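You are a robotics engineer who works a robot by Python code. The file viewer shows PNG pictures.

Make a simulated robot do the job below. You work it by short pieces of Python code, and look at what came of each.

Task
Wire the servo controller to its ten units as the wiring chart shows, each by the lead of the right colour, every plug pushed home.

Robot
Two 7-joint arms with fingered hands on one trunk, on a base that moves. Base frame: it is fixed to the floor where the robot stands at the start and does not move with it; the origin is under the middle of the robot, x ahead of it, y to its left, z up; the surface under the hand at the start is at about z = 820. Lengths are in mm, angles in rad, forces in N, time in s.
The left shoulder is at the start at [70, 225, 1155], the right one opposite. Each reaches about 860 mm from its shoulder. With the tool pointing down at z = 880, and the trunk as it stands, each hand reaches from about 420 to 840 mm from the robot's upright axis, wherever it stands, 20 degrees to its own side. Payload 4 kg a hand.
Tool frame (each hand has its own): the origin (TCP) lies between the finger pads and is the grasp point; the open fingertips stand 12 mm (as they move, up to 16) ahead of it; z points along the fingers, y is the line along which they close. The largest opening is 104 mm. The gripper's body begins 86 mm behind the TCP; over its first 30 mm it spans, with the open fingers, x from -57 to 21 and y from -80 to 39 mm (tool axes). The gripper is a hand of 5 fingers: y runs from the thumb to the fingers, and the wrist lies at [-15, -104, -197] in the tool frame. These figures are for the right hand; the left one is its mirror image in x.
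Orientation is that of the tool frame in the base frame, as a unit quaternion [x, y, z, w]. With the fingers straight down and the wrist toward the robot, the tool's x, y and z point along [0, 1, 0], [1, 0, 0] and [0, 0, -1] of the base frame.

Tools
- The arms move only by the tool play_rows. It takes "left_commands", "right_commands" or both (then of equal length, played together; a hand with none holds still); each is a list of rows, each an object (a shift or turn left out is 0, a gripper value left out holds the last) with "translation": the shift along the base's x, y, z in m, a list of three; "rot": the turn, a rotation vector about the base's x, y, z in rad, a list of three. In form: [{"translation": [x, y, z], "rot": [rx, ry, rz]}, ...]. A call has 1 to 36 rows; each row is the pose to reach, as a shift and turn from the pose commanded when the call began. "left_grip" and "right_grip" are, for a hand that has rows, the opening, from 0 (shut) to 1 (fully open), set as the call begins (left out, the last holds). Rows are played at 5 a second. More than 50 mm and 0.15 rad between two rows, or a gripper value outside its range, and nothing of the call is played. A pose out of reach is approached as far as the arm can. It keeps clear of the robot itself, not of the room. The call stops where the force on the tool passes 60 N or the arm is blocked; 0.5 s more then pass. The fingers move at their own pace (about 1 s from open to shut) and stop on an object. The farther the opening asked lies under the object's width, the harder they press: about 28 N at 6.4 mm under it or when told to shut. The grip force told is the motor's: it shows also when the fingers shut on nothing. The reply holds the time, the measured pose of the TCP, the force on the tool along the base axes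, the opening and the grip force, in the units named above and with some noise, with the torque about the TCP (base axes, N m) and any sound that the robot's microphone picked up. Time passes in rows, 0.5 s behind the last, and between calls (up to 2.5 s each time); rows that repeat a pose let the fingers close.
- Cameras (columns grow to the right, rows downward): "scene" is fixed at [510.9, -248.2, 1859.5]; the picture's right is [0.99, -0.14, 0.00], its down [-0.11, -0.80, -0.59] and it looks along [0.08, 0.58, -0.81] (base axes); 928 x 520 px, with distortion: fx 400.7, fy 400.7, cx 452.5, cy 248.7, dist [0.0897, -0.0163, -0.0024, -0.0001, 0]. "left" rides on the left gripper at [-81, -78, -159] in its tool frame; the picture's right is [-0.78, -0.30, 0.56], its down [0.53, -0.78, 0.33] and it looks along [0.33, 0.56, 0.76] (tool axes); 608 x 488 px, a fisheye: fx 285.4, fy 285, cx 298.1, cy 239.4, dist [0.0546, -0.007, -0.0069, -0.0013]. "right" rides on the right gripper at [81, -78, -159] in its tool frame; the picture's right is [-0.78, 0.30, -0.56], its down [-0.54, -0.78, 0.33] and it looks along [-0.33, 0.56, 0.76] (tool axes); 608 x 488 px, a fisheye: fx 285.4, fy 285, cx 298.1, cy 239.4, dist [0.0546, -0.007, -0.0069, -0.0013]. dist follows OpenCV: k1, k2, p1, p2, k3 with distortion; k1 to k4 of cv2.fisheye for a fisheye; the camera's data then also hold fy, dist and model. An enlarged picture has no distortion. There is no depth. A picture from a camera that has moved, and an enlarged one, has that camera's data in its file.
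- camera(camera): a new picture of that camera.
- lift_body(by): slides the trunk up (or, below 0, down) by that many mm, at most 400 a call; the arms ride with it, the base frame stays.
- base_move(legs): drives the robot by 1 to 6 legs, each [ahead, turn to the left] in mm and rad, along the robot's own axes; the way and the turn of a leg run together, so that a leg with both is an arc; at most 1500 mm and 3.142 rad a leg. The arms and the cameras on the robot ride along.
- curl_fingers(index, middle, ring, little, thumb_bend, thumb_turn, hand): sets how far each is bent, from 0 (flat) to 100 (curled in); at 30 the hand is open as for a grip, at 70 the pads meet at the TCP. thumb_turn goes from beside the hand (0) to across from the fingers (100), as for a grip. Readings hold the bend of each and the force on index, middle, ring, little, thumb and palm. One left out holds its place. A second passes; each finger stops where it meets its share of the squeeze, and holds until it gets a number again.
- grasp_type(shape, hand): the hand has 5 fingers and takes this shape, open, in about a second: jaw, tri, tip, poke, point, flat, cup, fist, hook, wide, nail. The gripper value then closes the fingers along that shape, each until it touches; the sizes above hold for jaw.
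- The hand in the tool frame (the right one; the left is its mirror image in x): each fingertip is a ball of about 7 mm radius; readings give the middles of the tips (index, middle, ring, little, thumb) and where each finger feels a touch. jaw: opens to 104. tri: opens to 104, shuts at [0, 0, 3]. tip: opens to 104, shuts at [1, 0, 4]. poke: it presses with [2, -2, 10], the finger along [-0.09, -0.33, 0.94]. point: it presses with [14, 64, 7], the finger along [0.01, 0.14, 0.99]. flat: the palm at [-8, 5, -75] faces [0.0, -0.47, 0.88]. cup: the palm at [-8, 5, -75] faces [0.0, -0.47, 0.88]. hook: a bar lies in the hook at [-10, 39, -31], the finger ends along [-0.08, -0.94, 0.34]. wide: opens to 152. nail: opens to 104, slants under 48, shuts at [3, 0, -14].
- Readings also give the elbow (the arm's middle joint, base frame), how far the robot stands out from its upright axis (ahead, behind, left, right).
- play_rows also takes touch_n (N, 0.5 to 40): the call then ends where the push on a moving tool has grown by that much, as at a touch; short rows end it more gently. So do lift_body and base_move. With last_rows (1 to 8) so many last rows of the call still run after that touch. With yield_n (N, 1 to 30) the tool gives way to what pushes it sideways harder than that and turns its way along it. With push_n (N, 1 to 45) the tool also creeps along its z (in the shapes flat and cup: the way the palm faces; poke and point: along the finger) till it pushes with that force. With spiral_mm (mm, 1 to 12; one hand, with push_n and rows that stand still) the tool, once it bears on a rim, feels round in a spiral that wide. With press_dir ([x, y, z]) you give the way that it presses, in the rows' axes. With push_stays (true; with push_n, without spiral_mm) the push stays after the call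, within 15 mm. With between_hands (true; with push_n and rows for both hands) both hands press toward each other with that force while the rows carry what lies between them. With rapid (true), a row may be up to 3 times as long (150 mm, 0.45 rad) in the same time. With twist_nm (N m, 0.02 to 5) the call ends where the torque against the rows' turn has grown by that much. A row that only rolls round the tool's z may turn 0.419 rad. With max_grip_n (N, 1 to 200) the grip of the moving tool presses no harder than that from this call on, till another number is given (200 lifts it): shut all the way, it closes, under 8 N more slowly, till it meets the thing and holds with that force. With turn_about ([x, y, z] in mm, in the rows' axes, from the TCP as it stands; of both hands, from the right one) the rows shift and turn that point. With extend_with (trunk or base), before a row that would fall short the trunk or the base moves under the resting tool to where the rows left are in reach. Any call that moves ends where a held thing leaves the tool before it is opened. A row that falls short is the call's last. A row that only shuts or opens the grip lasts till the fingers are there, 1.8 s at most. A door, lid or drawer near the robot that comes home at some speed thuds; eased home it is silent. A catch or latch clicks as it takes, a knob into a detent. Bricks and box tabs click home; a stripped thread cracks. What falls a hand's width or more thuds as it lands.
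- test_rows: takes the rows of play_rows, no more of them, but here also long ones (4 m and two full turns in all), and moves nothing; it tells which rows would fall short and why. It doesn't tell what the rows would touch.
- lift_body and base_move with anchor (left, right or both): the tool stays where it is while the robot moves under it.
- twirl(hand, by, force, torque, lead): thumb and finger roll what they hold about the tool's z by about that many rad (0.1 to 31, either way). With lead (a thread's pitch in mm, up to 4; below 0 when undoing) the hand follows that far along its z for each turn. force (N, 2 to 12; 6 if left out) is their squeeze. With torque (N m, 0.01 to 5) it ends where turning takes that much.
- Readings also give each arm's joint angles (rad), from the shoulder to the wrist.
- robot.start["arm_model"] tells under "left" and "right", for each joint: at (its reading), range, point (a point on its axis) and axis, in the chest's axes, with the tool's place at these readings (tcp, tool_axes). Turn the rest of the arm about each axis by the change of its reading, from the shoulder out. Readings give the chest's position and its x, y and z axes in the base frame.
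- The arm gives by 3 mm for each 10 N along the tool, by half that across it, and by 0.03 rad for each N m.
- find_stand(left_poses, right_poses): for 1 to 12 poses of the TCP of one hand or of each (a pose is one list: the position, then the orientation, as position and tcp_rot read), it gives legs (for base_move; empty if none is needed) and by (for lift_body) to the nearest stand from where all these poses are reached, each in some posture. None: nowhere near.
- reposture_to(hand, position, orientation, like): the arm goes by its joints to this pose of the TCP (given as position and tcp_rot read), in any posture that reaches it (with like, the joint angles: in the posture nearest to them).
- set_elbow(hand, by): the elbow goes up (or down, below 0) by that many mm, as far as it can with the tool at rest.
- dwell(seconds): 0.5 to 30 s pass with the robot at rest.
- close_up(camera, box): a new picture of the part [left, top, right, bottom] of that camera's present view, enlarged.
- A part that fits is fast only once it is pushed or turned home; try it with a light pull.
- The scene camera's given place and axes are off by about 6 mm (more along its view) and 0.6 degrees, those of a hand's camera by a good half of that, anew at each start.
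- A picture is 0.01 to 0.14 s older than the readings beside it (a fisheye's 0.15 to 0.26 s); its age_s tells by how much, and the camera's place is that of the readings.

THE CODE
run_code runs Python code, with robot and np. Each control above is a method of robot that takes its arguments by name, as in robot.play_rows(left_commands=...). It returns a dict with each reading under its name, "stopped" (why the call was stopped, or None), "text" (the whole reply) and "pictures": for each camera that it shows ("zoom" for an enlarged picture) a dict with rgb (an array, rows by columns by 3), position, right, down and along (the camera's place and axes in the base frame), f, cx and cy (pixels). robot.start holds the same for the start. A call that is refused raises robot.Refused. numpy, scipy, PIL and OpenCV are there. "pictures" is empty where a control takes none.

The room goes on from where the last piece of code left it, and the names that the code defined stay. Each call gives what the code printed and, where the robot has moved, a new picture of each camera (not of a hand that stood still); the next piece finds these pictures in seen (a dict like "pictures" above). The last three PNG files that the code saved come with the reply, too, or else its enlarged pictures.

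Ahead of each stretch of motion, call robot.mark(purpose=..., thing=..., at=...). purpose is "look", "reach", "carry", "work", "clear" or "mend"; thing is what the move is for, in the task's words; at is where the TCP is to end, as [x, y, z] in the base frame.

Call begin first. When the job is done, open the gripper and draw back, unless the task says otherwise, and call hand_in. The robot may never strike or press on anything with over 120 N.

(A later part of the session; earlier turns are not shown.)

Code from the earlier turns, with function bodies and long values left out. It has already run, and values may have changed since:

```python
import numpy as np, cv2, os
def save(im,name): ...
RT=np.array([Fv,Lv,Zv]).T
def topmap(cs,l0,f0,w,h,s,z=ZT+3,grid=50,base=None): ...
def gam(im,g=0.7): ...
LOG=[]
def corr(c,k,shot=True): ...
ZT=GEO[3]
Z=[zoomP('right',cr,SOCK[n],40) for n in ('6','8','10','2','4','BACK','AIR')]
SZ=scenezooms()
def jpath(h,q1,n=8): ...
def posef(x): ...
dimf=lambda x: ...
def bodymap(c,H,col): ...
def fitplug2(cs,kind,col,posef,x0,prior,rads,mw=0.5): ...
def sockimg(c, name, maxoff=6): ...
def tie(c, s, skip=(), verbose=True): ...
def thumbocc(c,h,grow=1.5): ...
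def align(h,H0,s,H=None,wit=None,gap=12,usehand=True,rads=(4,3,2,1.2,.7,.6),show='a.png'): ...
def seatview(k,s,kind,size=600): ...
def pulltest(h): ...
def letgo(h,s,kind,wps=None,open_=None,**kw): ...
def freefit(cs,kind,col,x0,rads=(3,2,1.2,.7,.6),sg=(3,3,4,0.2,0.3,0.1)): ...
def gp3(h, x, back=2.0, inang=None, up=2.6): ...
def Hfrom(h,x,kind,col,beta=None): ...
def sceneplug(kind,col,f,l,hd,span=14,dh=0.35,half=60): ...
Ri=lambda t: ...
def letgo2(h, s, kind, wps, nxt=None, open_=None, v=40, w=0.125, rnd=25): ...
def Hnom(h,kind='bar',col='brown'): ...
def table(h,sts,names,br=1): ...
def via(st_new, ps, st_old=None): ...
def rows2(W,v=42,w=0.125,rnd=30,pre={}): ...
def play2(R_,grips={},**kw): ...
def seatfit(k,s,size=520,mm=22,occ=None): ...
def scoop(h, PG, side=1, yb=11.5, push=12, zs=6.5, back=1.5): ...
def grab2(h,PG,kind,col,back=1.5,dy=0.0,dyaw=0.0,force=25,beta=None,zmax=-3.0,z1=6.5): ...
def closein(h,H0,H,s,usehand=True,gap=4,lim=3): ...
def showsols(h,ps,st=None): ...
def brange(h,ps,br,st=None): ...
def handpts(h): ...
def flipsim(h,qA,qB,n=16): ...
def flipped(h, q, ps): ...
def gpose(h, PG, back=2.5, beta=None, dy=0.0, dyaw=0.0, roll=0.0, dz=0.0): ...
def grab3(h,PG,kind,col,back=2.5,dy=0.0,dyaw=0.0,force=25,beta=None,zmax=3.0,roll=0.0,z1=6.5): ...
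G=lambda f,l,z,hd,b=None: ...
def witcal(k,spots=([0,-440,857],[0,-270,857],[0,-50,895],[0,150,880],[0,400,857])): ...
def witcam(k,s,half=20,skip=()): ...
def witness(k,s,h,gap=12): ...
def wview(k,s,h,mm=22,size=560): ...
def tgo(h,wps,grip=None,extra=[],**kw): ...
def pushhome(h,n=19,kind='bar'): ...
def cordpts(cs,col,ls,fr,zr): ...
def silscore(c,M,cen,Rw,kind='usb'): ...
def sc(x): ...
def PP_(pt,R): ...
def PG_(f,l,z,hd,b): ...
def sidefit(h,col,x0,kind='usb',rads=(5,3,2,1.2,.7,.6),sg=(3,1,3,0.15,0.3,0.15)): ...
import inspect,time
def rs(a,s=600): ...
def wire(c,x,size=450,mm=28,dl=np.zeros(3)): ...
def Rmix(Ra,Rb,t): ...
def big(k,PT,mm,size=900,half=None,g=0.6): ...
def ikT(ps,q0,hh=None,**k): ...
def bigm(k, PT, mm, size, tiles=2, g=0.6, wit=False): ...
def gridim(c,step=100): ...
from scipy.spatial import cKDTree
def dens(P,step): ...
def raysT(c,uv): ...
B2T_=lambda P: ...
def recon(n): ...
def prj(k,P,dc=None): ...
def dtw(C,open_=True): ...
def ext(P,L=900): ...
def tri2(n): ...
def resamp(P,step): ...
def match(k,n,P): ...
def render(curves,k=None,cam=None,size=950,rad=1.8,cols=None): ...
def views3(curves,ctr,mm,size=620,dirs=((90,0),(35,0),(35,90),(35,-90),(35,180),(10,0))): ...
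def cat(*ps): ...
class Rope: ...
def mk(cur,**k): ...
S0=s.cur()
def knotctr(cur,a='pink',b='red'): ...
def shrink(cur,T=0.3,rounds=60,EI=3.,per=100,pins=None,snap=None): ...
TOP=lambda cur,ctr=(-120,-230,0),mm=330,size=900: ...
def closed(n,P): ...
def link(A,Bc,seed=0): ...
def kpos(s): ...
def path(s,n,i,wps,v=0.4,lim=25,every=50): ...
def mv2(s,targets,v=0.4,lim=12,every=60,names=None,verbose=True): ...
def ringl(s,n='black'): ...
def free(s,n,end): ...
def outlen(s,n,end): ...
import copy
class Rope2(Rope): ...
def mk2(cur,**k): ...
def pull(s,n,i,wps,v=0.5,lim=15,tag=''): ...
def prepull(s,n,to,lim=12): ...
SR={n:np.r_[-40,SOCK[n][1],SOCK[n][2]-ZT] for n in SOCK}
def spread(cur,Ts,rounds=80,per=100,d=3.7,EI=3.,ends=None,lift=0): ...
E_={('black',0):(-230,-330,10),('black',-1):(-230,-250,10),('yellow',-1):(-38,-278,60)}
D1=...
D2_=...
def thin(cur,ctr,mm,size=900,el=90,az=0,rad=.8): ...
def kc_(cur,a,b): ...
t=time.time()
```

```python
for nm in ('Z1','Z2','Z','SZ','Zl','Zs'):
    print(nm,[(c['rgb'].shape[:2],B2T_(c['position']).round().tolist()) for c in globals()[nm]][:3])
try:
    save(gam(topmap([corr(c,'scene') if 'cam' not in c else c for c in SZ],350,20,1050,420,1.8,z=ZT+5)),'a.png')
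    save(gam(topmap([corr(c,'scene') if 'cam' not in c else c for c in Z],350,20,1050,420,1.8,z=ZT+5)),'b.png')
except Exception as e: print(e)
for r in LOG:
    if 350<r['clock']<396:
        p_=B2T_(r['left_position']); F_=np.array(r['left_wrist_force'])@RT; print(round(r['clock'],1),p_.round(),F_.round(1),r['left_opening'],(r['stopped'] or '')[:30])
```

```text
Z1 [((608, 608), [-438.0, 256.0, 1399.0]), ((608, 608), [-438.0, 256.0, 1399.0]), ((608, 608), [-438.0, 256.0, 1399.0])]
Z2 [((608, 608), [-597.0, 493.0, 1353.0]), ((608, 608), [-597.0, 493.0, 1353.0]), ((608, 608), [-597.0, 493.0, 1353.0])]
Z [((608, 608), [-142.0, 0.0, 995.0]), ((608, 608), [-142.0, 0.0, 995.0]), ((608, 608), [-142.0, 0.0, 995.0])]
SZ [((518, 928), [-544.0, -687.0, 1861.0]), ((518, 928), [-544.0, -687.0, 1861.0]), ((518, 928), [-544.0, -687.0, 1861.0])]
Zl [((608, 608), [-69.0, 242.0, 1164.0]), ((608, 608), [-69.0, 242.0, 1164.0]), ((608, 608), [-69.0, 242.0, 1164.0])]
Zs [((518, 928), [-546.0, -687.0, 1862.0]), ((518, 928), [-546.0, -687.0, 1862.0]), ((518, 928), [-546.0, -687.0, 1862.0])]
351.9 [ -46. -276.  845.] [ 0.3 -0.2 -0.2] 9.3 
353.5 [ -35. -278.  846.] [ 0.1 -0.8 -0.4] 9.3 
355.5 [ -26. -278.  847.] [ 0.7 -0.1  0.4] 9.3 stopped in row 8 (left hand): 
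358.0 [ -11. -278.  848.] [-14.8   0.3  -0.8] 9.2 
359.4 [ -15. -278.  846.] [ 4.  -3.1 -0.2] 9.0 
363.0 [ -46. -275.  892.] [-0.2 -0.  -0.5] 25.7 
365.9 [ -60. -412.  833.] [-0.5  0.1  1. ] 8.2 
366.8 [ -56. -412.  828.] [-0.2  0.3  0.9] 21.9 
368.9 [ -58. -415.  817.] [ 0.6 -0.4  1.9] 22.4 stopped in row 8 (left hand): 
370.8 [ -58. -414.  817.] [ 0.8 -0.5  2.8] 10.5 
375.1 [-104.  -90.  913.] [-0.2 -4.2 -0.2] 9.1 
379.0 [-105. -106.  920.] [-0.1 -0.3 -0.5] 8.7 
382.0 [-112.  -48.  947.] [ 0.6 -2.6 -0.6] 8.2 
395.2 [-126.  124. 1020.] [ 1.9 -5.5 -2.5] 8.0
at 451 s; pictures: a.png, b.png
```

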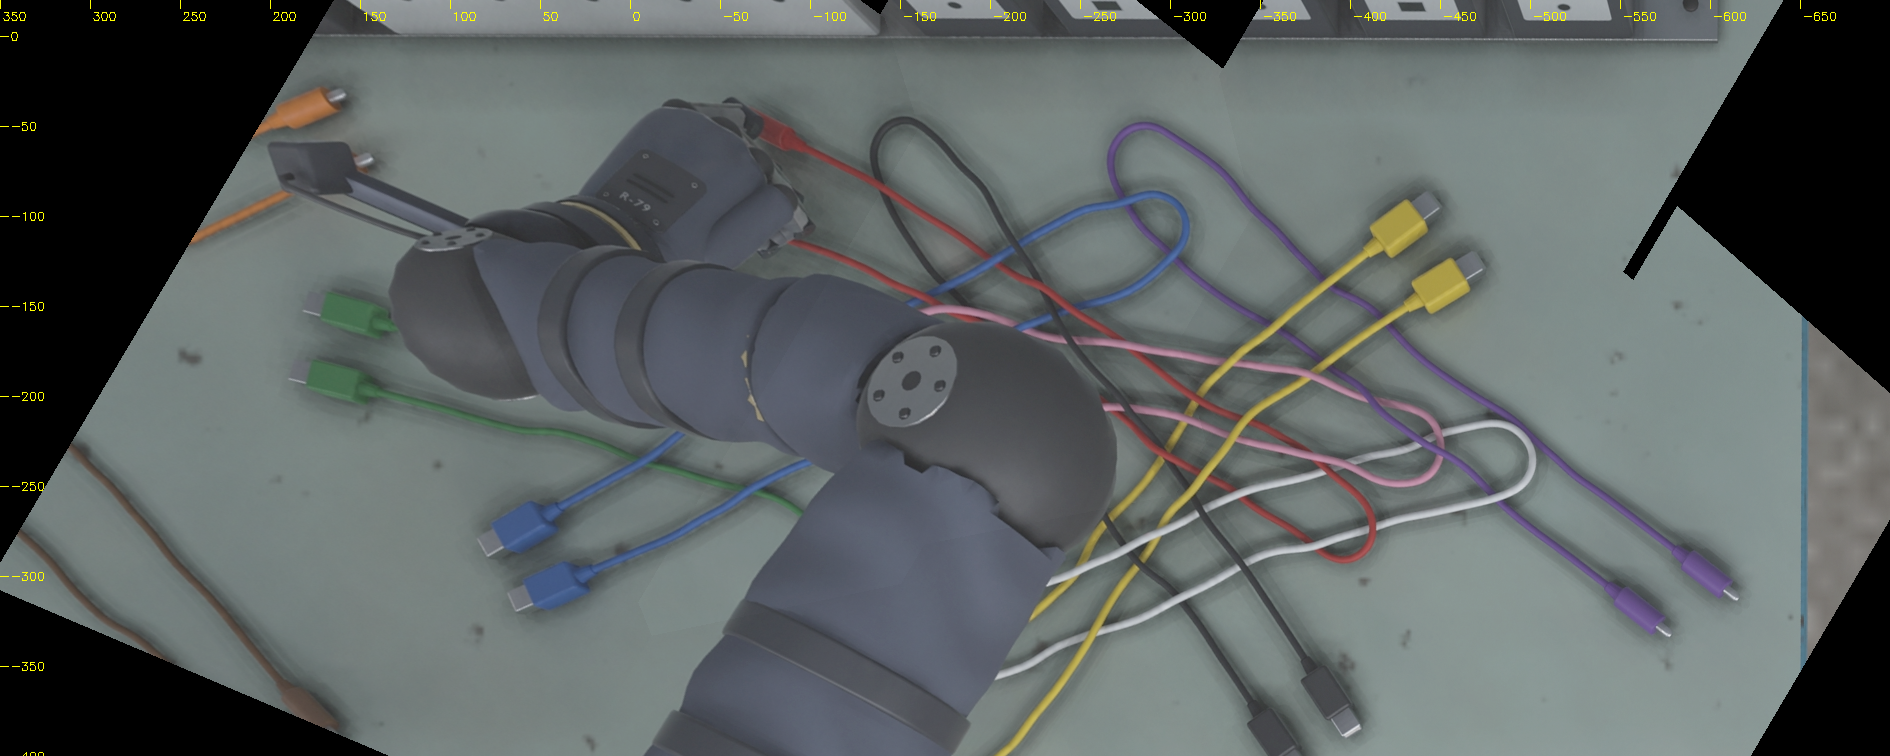

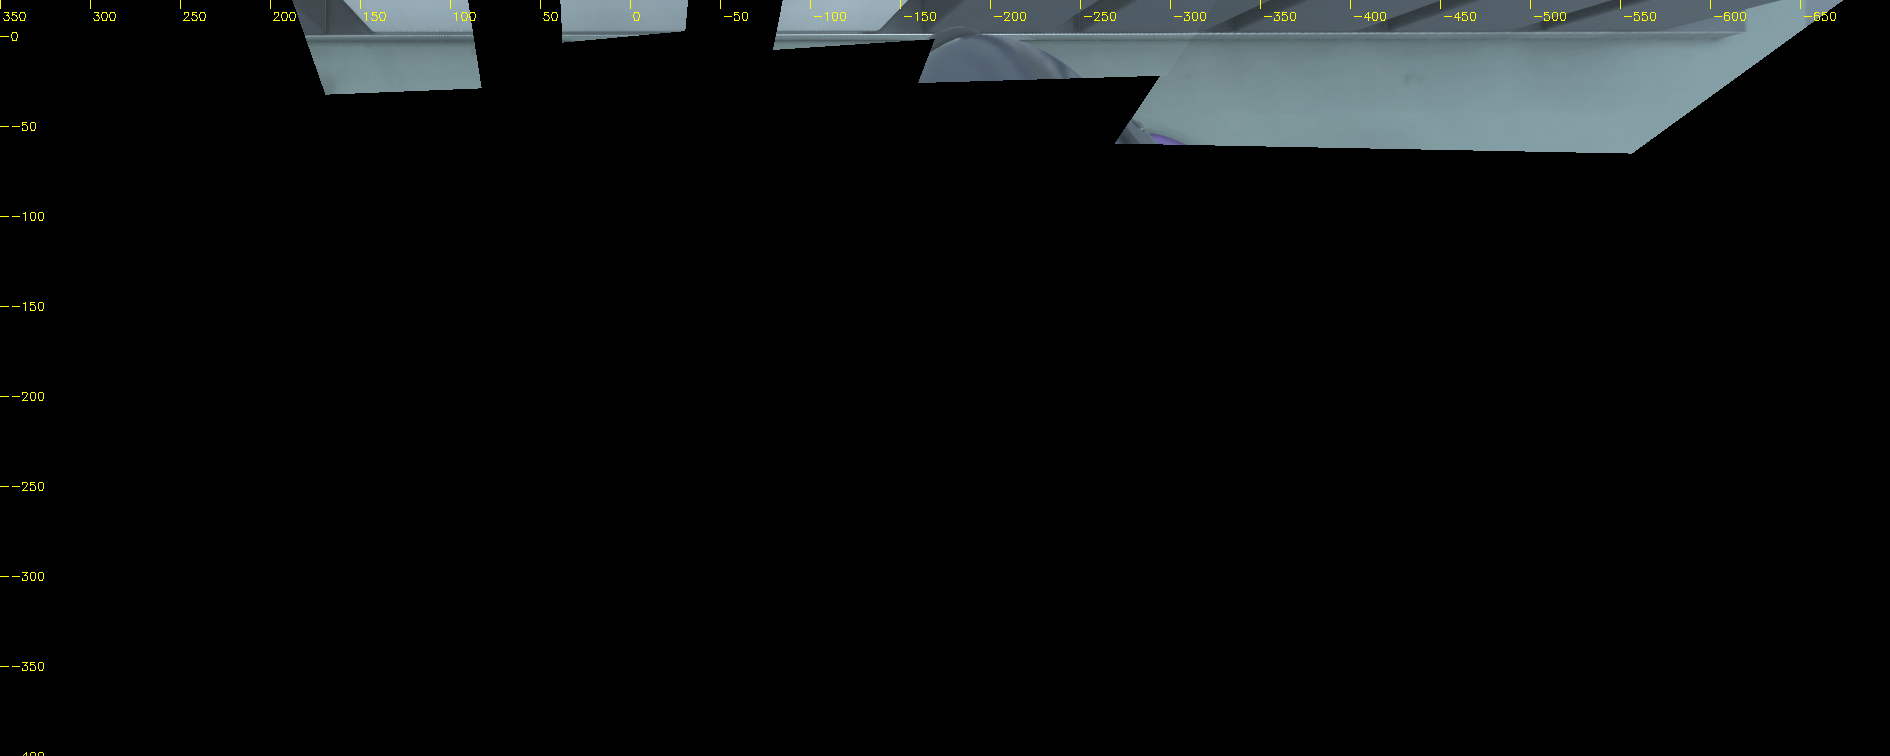

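```python
def ends_(s): return {n:(outlen(s,n,0),outlen(s,n,-1)) for n in s.names}
def outlen(s,n,end):
    c=s.cur(); O=np.vstack([c[k] for k in c if k!=n]); ctr=kc_(c,'pink','yellow'); d=cKDTree(O).query(c[n])[0]; i=np.nonzero((d<4.2)&(np.linalg.norm(c[n]-ctr,axis=1)<70))[0]
    return -1 if not len(i) else int((i.min() if end==0 else len(d)-1-i.max())*3)
def show(s,name='a.png'):
    c=s.cur(); k=kc_(c,'pink','yellow'); save(np.vstack([np.hstack([TOP(c,(-120,0,0),580,930),TOP(c,k,150,930)])[200:750],views3(c,k,70,dirs=((90,0),(35,0),(35,90)))]),name)
t=time.time(); s=mk2(S0,mu=1.0,EI=20)
pull(s,'white',-1,[(-180,-120,90),SR['4']]); pull(s,'white',0,[(-170,0,80),(-100,300,60),SR['KNEE']]); print(ends_(s)); sW=copy.deepcopy(s); show(s,'a.png')
pull(s,'blue',0,[(-160,-70,120),SR['5']]); pull(s,'blue',-1,[(-170,150,80),SR['PANEL']]); print(ends_(s)); sWB=copy.deepcopy(s); show(s,'b.png'); print(time.time()-t)
```

```text
white[-1] -> [-40. -54. 109.]  max 1.1 last 0.3 | knot [-110. -242.   11.] pen 0.1 | 
 white[0] -> [-40. 351.  38.]  max 1.8 last 1.8 | knot [-114. -254.   17.] pen 0.1 | wh 1.6/0.0
{'pink': (318, 105), 'red': (222, 246), 'yellow': (399, 69), 'black': (135, 171), 'blue': (270, 501), 'white': (-1, -1)}
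 blue[0] -> [ -40. -104.  109.]  max 0.2 last 0.2 | knot [-108. -250.   13.] pen 0.0 | 
 blue[-1] -> [-40. 270.  38.]  max 1.5 last 1.4 | knot [-114. -244.   12.] pen 0.0 | bl 0.0/1.1
{'pink': (246, 108), 'red': (222, 246), 'yellow': (402, 57), 'black': (132, 183), 'blue': (195, 495), 'white': (-1, -1)}
45.99726223945618
at 451 s; pictures: a.png, b.png
```

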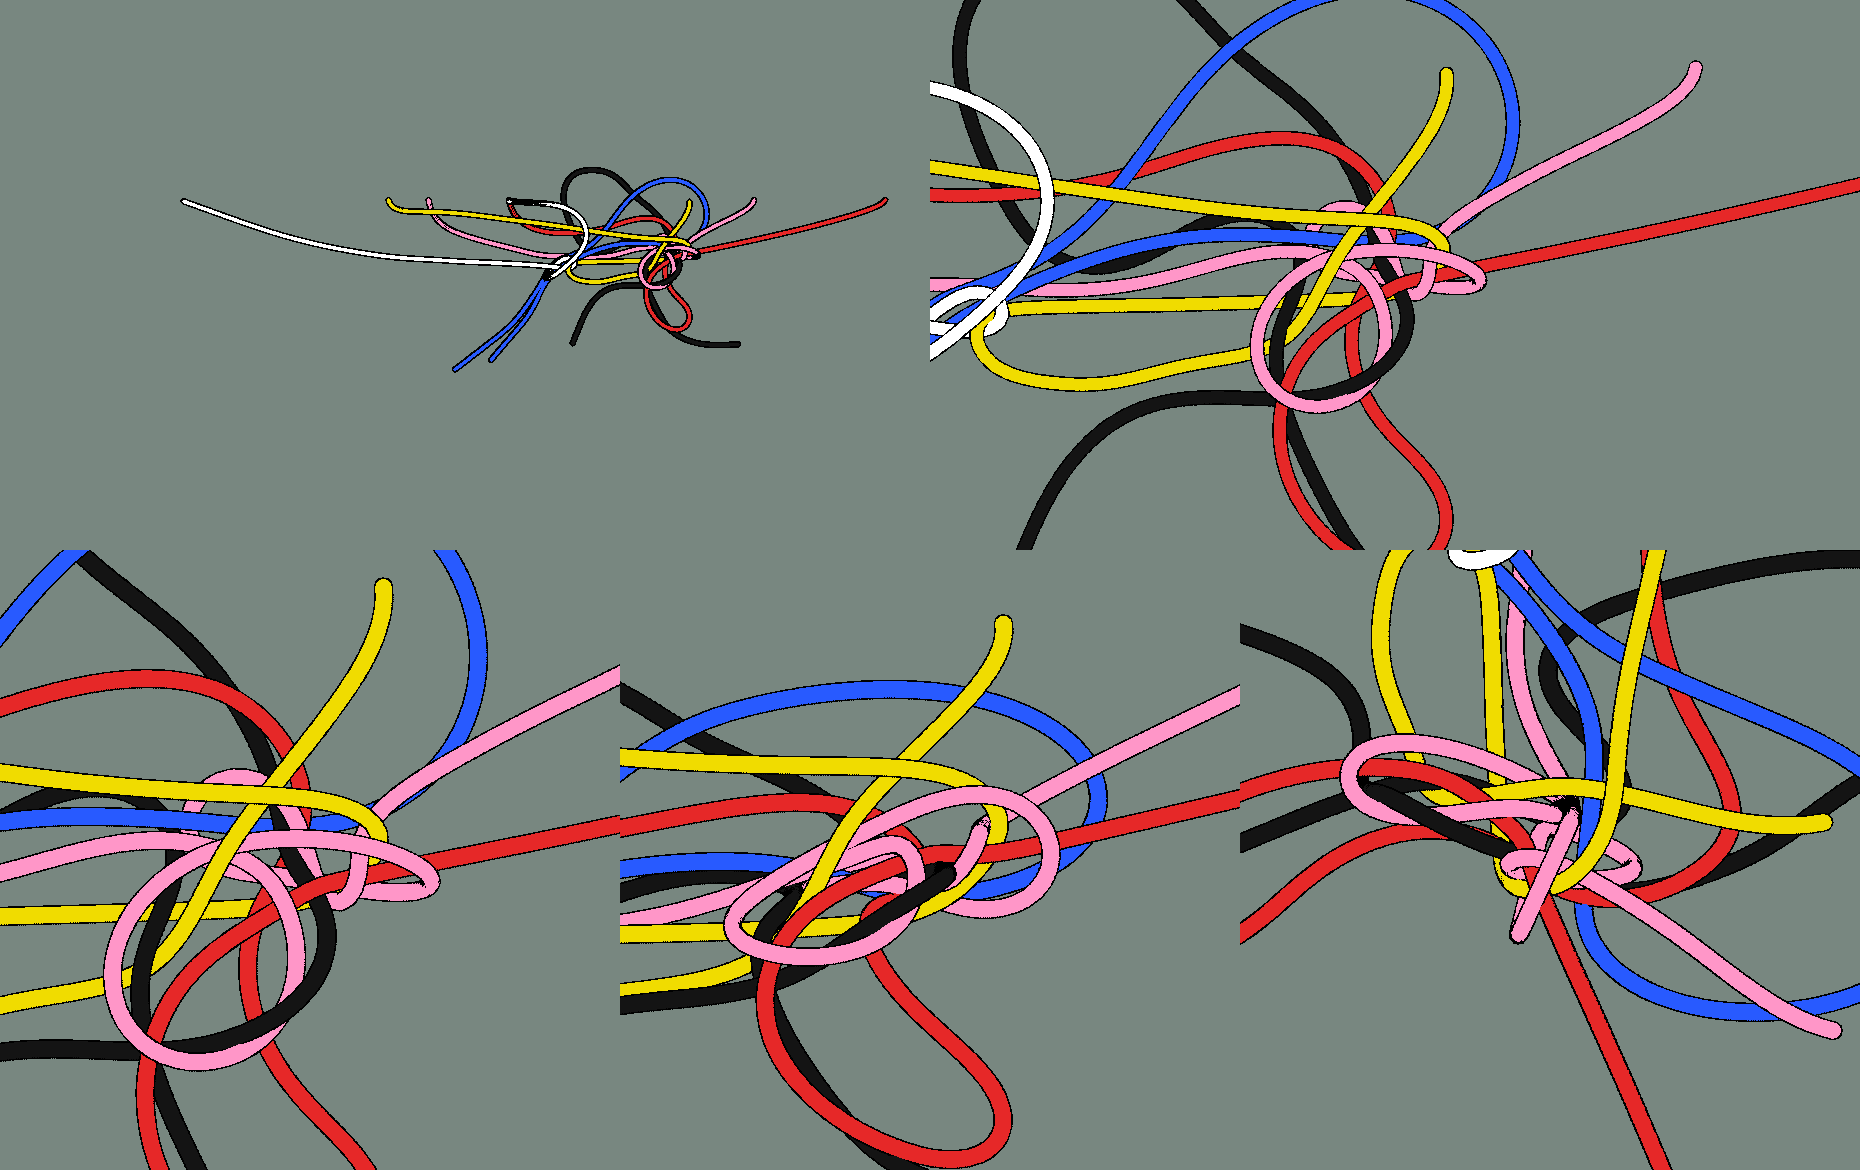

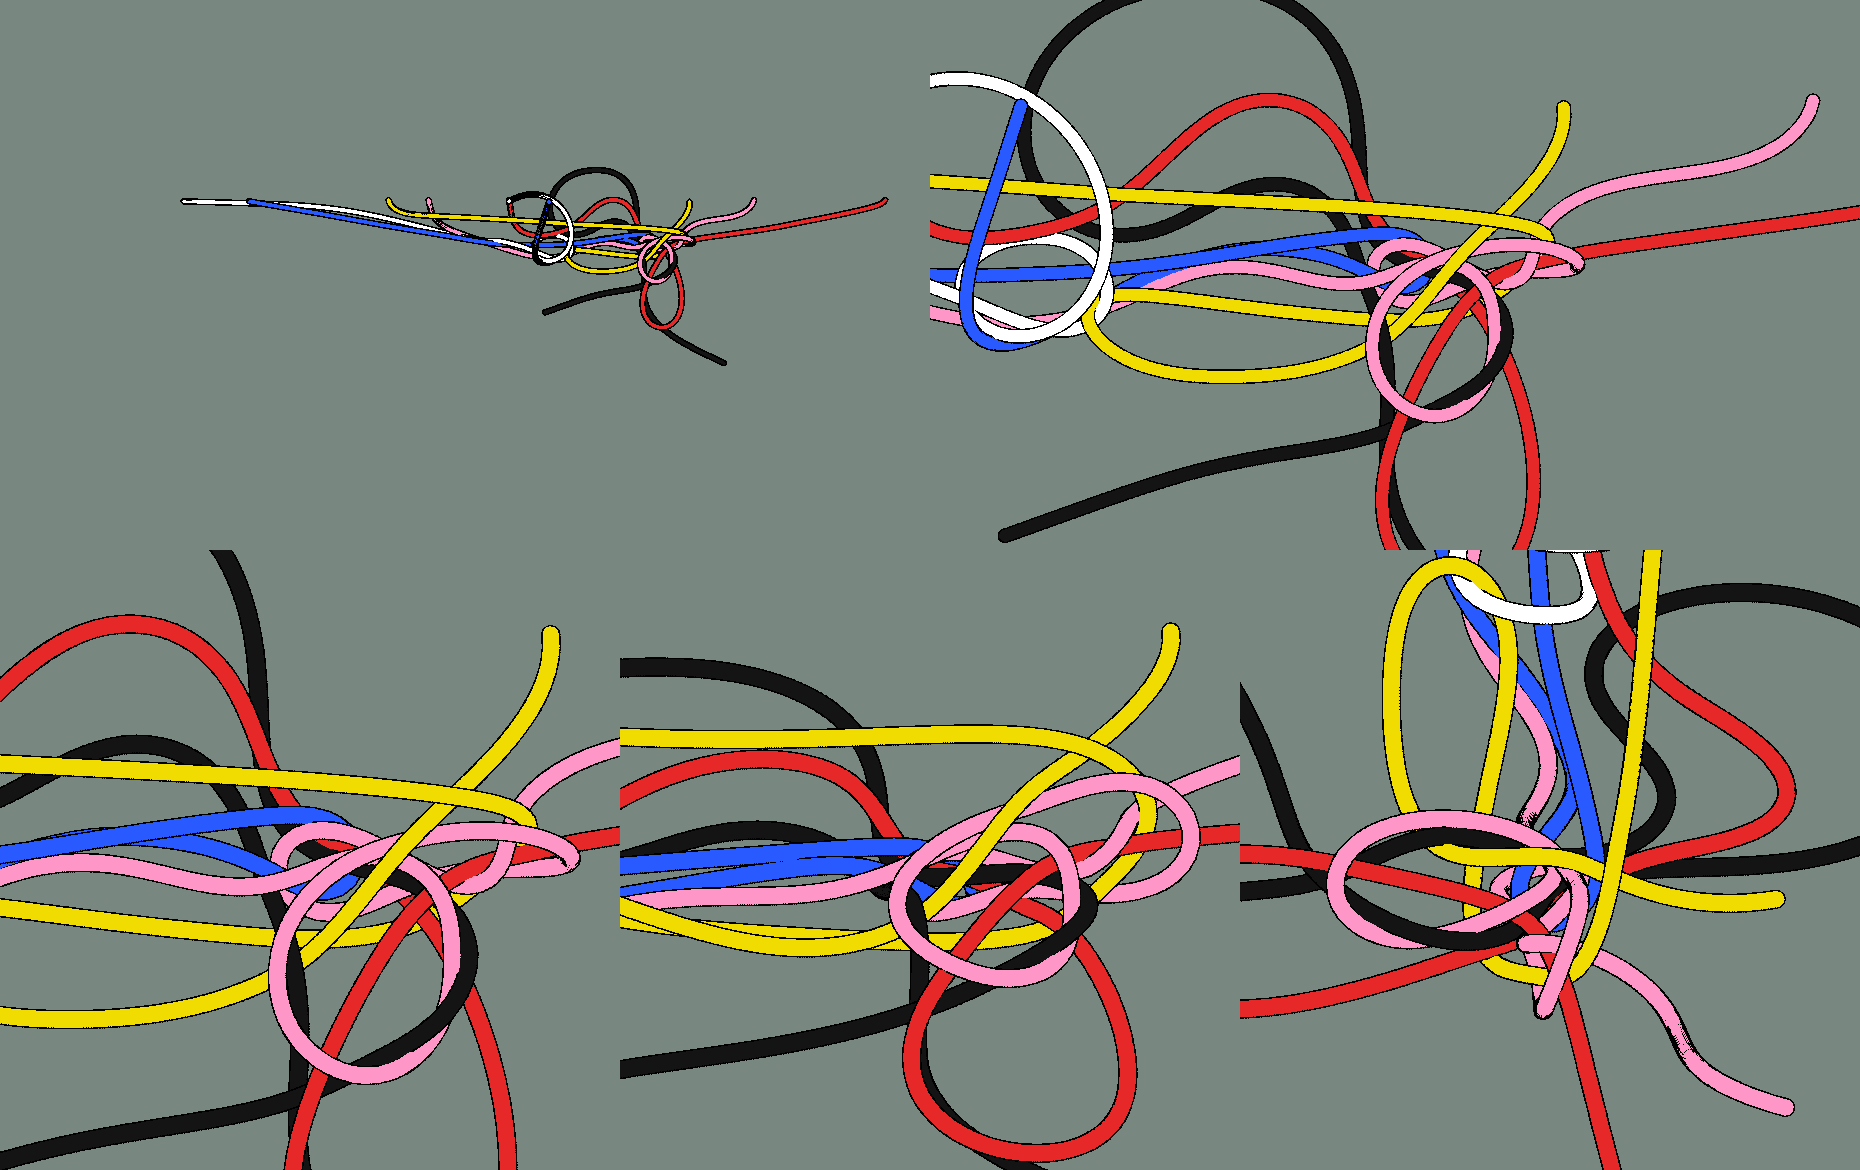

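```python
t=time.time(); s=mk2(S0,mu=1.0,EI=20)
pull(s,'blue',0,[(-160,-70,120),SR['5']],v=.8); pull(s,'blue',-1,[(-170,150,80),SR['PANEL']],v=.7); sB=copy.deepcopy(s)
pull(s,'white',-1,[(-180,-120,90),SR['4']],v=.7); pull(s,'white',0,[(-170,0,80),(-100,300,60),SR['KNEE']],v=.7); print(ends_(s)); sWB=copy.deepcopy(s); print(time.time()-t)
pull(s,'black',-1,[(-220,-250,80),(-150,0,100),(-110,250,60)],v=.6); print(ends_(s)); sK=copy.deepcopy(s); show(s,'a.png'); print(time.time()-t)
free(s,'pink',-1); s.pin('black',0)
for l in (-420,-480,-540,-600,-660): pull(s,'pink',-1,[(-110,l,60)])
print(ends_(s)); show(s,'b.png'); sP=copy.deepcopy(s); print(time.time()-t)
```

```text
blue[0] -> [ -40. -104.  109.]  max 0.3 last 0.2 | knot [-107. -258.   12.] pen 0.0 | 
 blue[-1] -> [-40. 270.  38.]  max 1.6 last 0.8 | knot [-106. -264.   20.] pen 0.1 | bl 0.0/0.7
 white[-1] -> [-40. -54. 109.]  max 1.4 last 0.7 | knot [-111. -238.   12.] pen 0.0 | wh 0.0/0.6
 white[0] -> [-40. 351.  38.]  max 2.3 last 2.3 | knot [-119. -246.   15.] pen 0.1 | pi 0.0/1.1 re -0.0/0.5 wh 2.3/0.0
{'pink': (306, 105), 'red': (270, 267), 'yellow': (399, 93), 'black': (123, 108), 'blue': (207, 492), 'white': (-1, -1)}
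38.48873734474182
 black[-1] -> [-110.  250.   60.]  max 2.2 last 0.6 | knot [ -89. -184.   21.] pen 0.0 | bl 0.0/0.5
{'pink': (282, 108), 'red': (261, 270), 'yellow': (399, 69), 'black': (129, 504), 'blue': (216, 480), 'white': (-1, -1)}
58.389899253845215
 pink[-1] -> [-110. -420.   60.]  max 1.6 last 1.6 | knot [ -92. -194.   13.] pen 0.0 | pi -0.0/1.2
 pink[-1] -> [-110. -480.   60.]  max 1.4 last 1.4 | knot [ -86. -226.   13.] pen 0.1 | pi 0.0/1.9 bl -0.0/0.7
 pink[-1] -> [-110. -540.   60.]  max 6.8 last 6.8 | knot [ -89. -220.   14.] pen 0.3 | pi 0.1/8.3 ye 0.8/0.3 bl 0.1/3.2
 pink[-1] -> [-110. -585.   60.] LIMIT max 15.3 last 15.3 | knot [ -95. -301.   32.] pen 0.5 | pi 1.0/17.1 ye 3.9/1.4 bl 1.7/2.4 bl 0.0/8.9
 pink[-1] -> [-110. -590.   60.] LIMIT max 18.9 last 18.9 | knot [ -95. -303.   34.] pen 0.5 | pi 1.2/18.3 ye 4.3/1.5 bl 2.2/2.6 bl -0.1/9.3
{'pink': (240, 243), 'red': (156, 276), 'yellow': (402, 33), 'black': (135, 465), 'blue': (183, 414), 'white': (-1, -1)}
66.87255787849426
at 451 s; pictures: a.png, b.png
```

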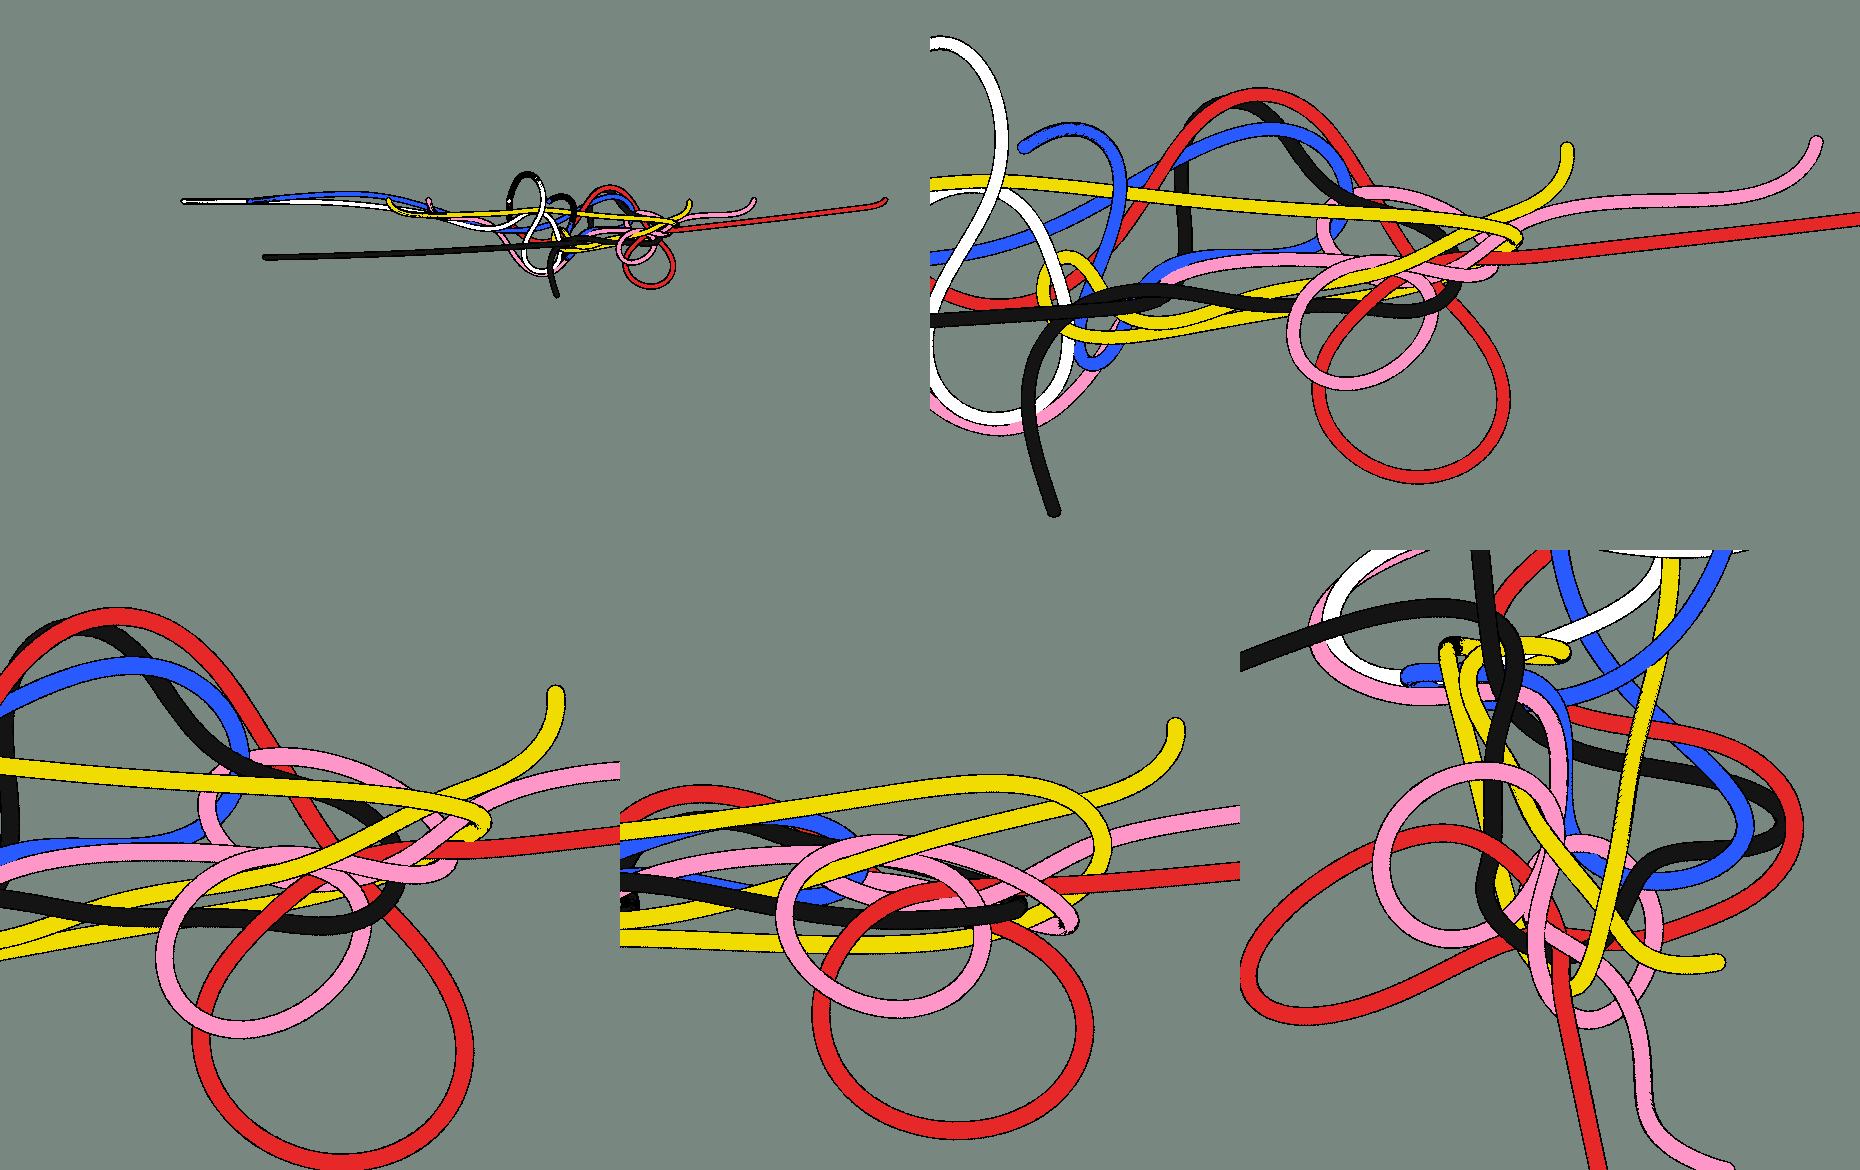

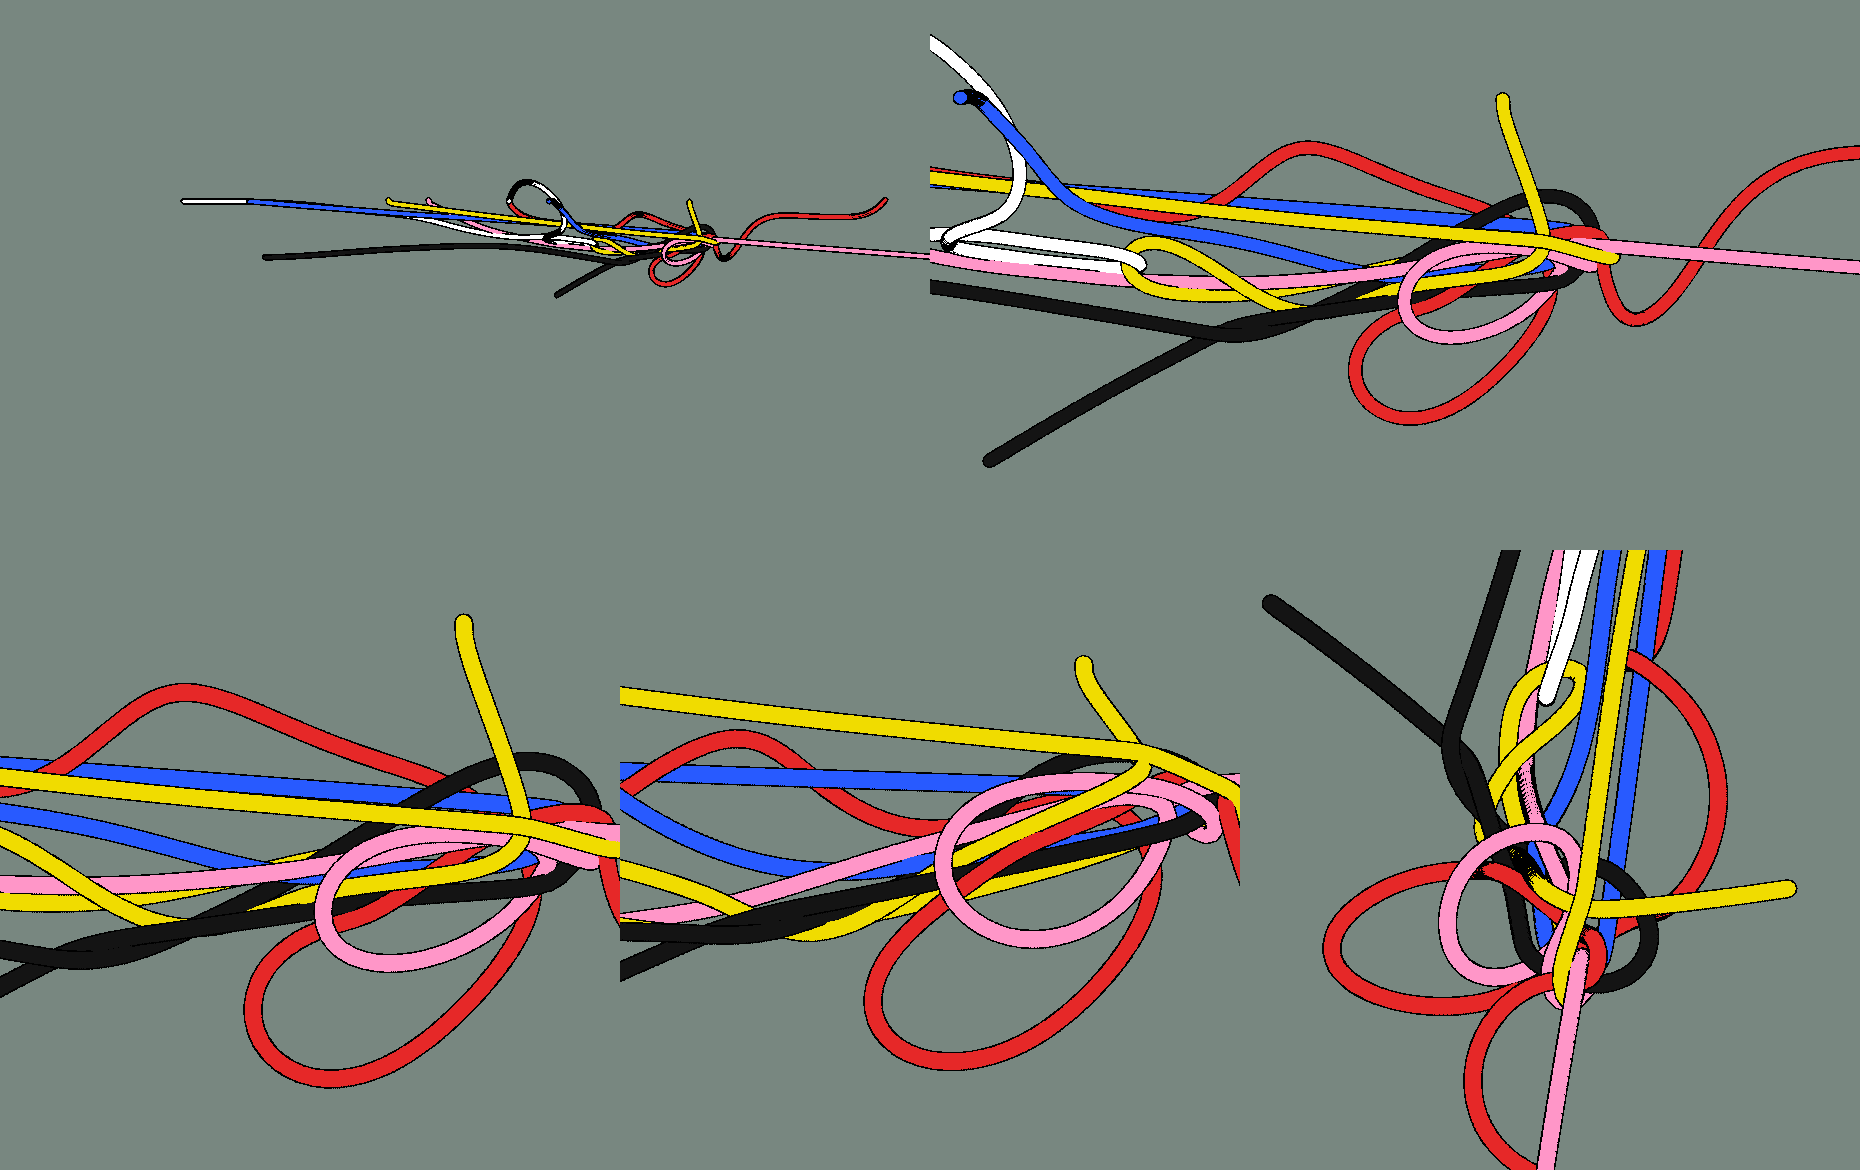

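```python
def unpin(s,n,i): s.fix.pop(s.ix(n,i),None)
def tomotor(s,i,ls=(330,390,450,500,550),lim=14):
    for l in ls:
        if not pull(s,'black',i,[(-70,l,45)],lim=lim): return False
    print('   ring',ringl(s)); return True
t=time.time(); s=copy.deepcopy(sK); unpin(s,'black',-1); pull(s,'black',0,[(-150,-80,120),SR['3']]); print(ends_(s)); sK3=copy.deepcopy(s)
tomotor(s,-1); print(ends_(s),ringl(s)); show(s,'a.png'); sJ=copy.deepcopy(s); print(time.time()-t)
s=copy.deepcopy(sK3); free(s,'pink',-1); tomotor(s,-1); print(ends_(s),ringl(s),s.X[s.ix('pink',-1)]); show(s,'b.png'); sJ2=copy.deepcopy(s); print(time.time()-t)
```

```text
black[0] -> [-40.  -4. 109.]  max 1.3 last 0.8 | knot [ -86. -196.   34.] pen 0.0 | bl 0.9/-0.0
{'pink': (252, 111), 'red': (267, 270), 'yellow': (399, 69), 'black': (192, 504), 'blue': (207, 513), 'white': (-1, -1)}
 black[-1] -> [-70. 330.  45.]  max 2.3 last 1.4 | knot [ -76. -194.   35.] pen 0.0 | bl 0.7/2.2
 black[-1] -> [-70. 390.  45.]  max 4.2 last 4.2 | knot [ -73. -185.   31.] pen 0.2 | pi -0.0/2.7 re 0.0/1.5 bl 0.1/4.4
 black[-1] -> [-70. 450.  45.]  max 11.9 last 11.9 | knot [ -57. -161.   32.] pen 0.3 | pi 0.0/7.5 re -0.0/1.0 bl 0.4/11.8
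 black[-1] -> [-70. 500.  45.]  max 11.3 last 11.1 | knot [ -54. -135.   34.] pen 0.3 | pi 0.1/10.5 bl 0.6/10.2
 black[-1] -> [-70. 550.  45.]  max 13.4 last 13.4 | knot [ -51. -117.   39.] pen 0.5 | pi 0.0/9.7 re 0.0/0.5 ye 0.0/3.3 bl 0.3/11.9
   ring -120
{'pink': (339, 159), 'red': (177, 306), 'yellow': (270, 99), 'black': (-1, -1), 'blue': (246, 438), 'white': (-1, -1)} -120
15.213603496551514
 black[-1] -> [-70. 330.  45.]  max 2.3 last 1.4 | knot [ -77. -192.   36.] pen 0.0 | bl 0.6/2.2
 black[-1] -> [-70. 390.  45.]  max 3.8 last 3.8 | knot [ -74. -172.   28.] pen 0.1 | re 0.0/1.4 bl -0.0/3.7
 black[-1] -> [-70. 450.  45.]  max 3.6 last 1.3 | knot [-68. -84.  26.] pen 0.2 | re 0.0/0.9 ye 0.0/1.1 bl -0.1/0.6
 black[-1] -> [-70. 500.  45.]  max 3.8 last 3.8 | knot [ -63. -112.   20.] pen 0.1 | ye -0.0/0.9 bl -0.0/4.2
 black[-1] -> [-70. 550.  45.]  max 6.0 last 5.9 | knot [-64. -83.  20.] pen 0.3 | re -0.0/0.9 ye 0.0/3.3 bl 0.3/5.6
   ring -92
{'pink': (234, 84), 'red': (108, 342), 'yellow': (210, 111), 'black': (156, 609), 'blue': (141, 399), 'white': (471, 138)} -92 [ -67.123 -243.037    1.817]
23.826778888702393
at 451 s; pictures: a.png, b.png
```

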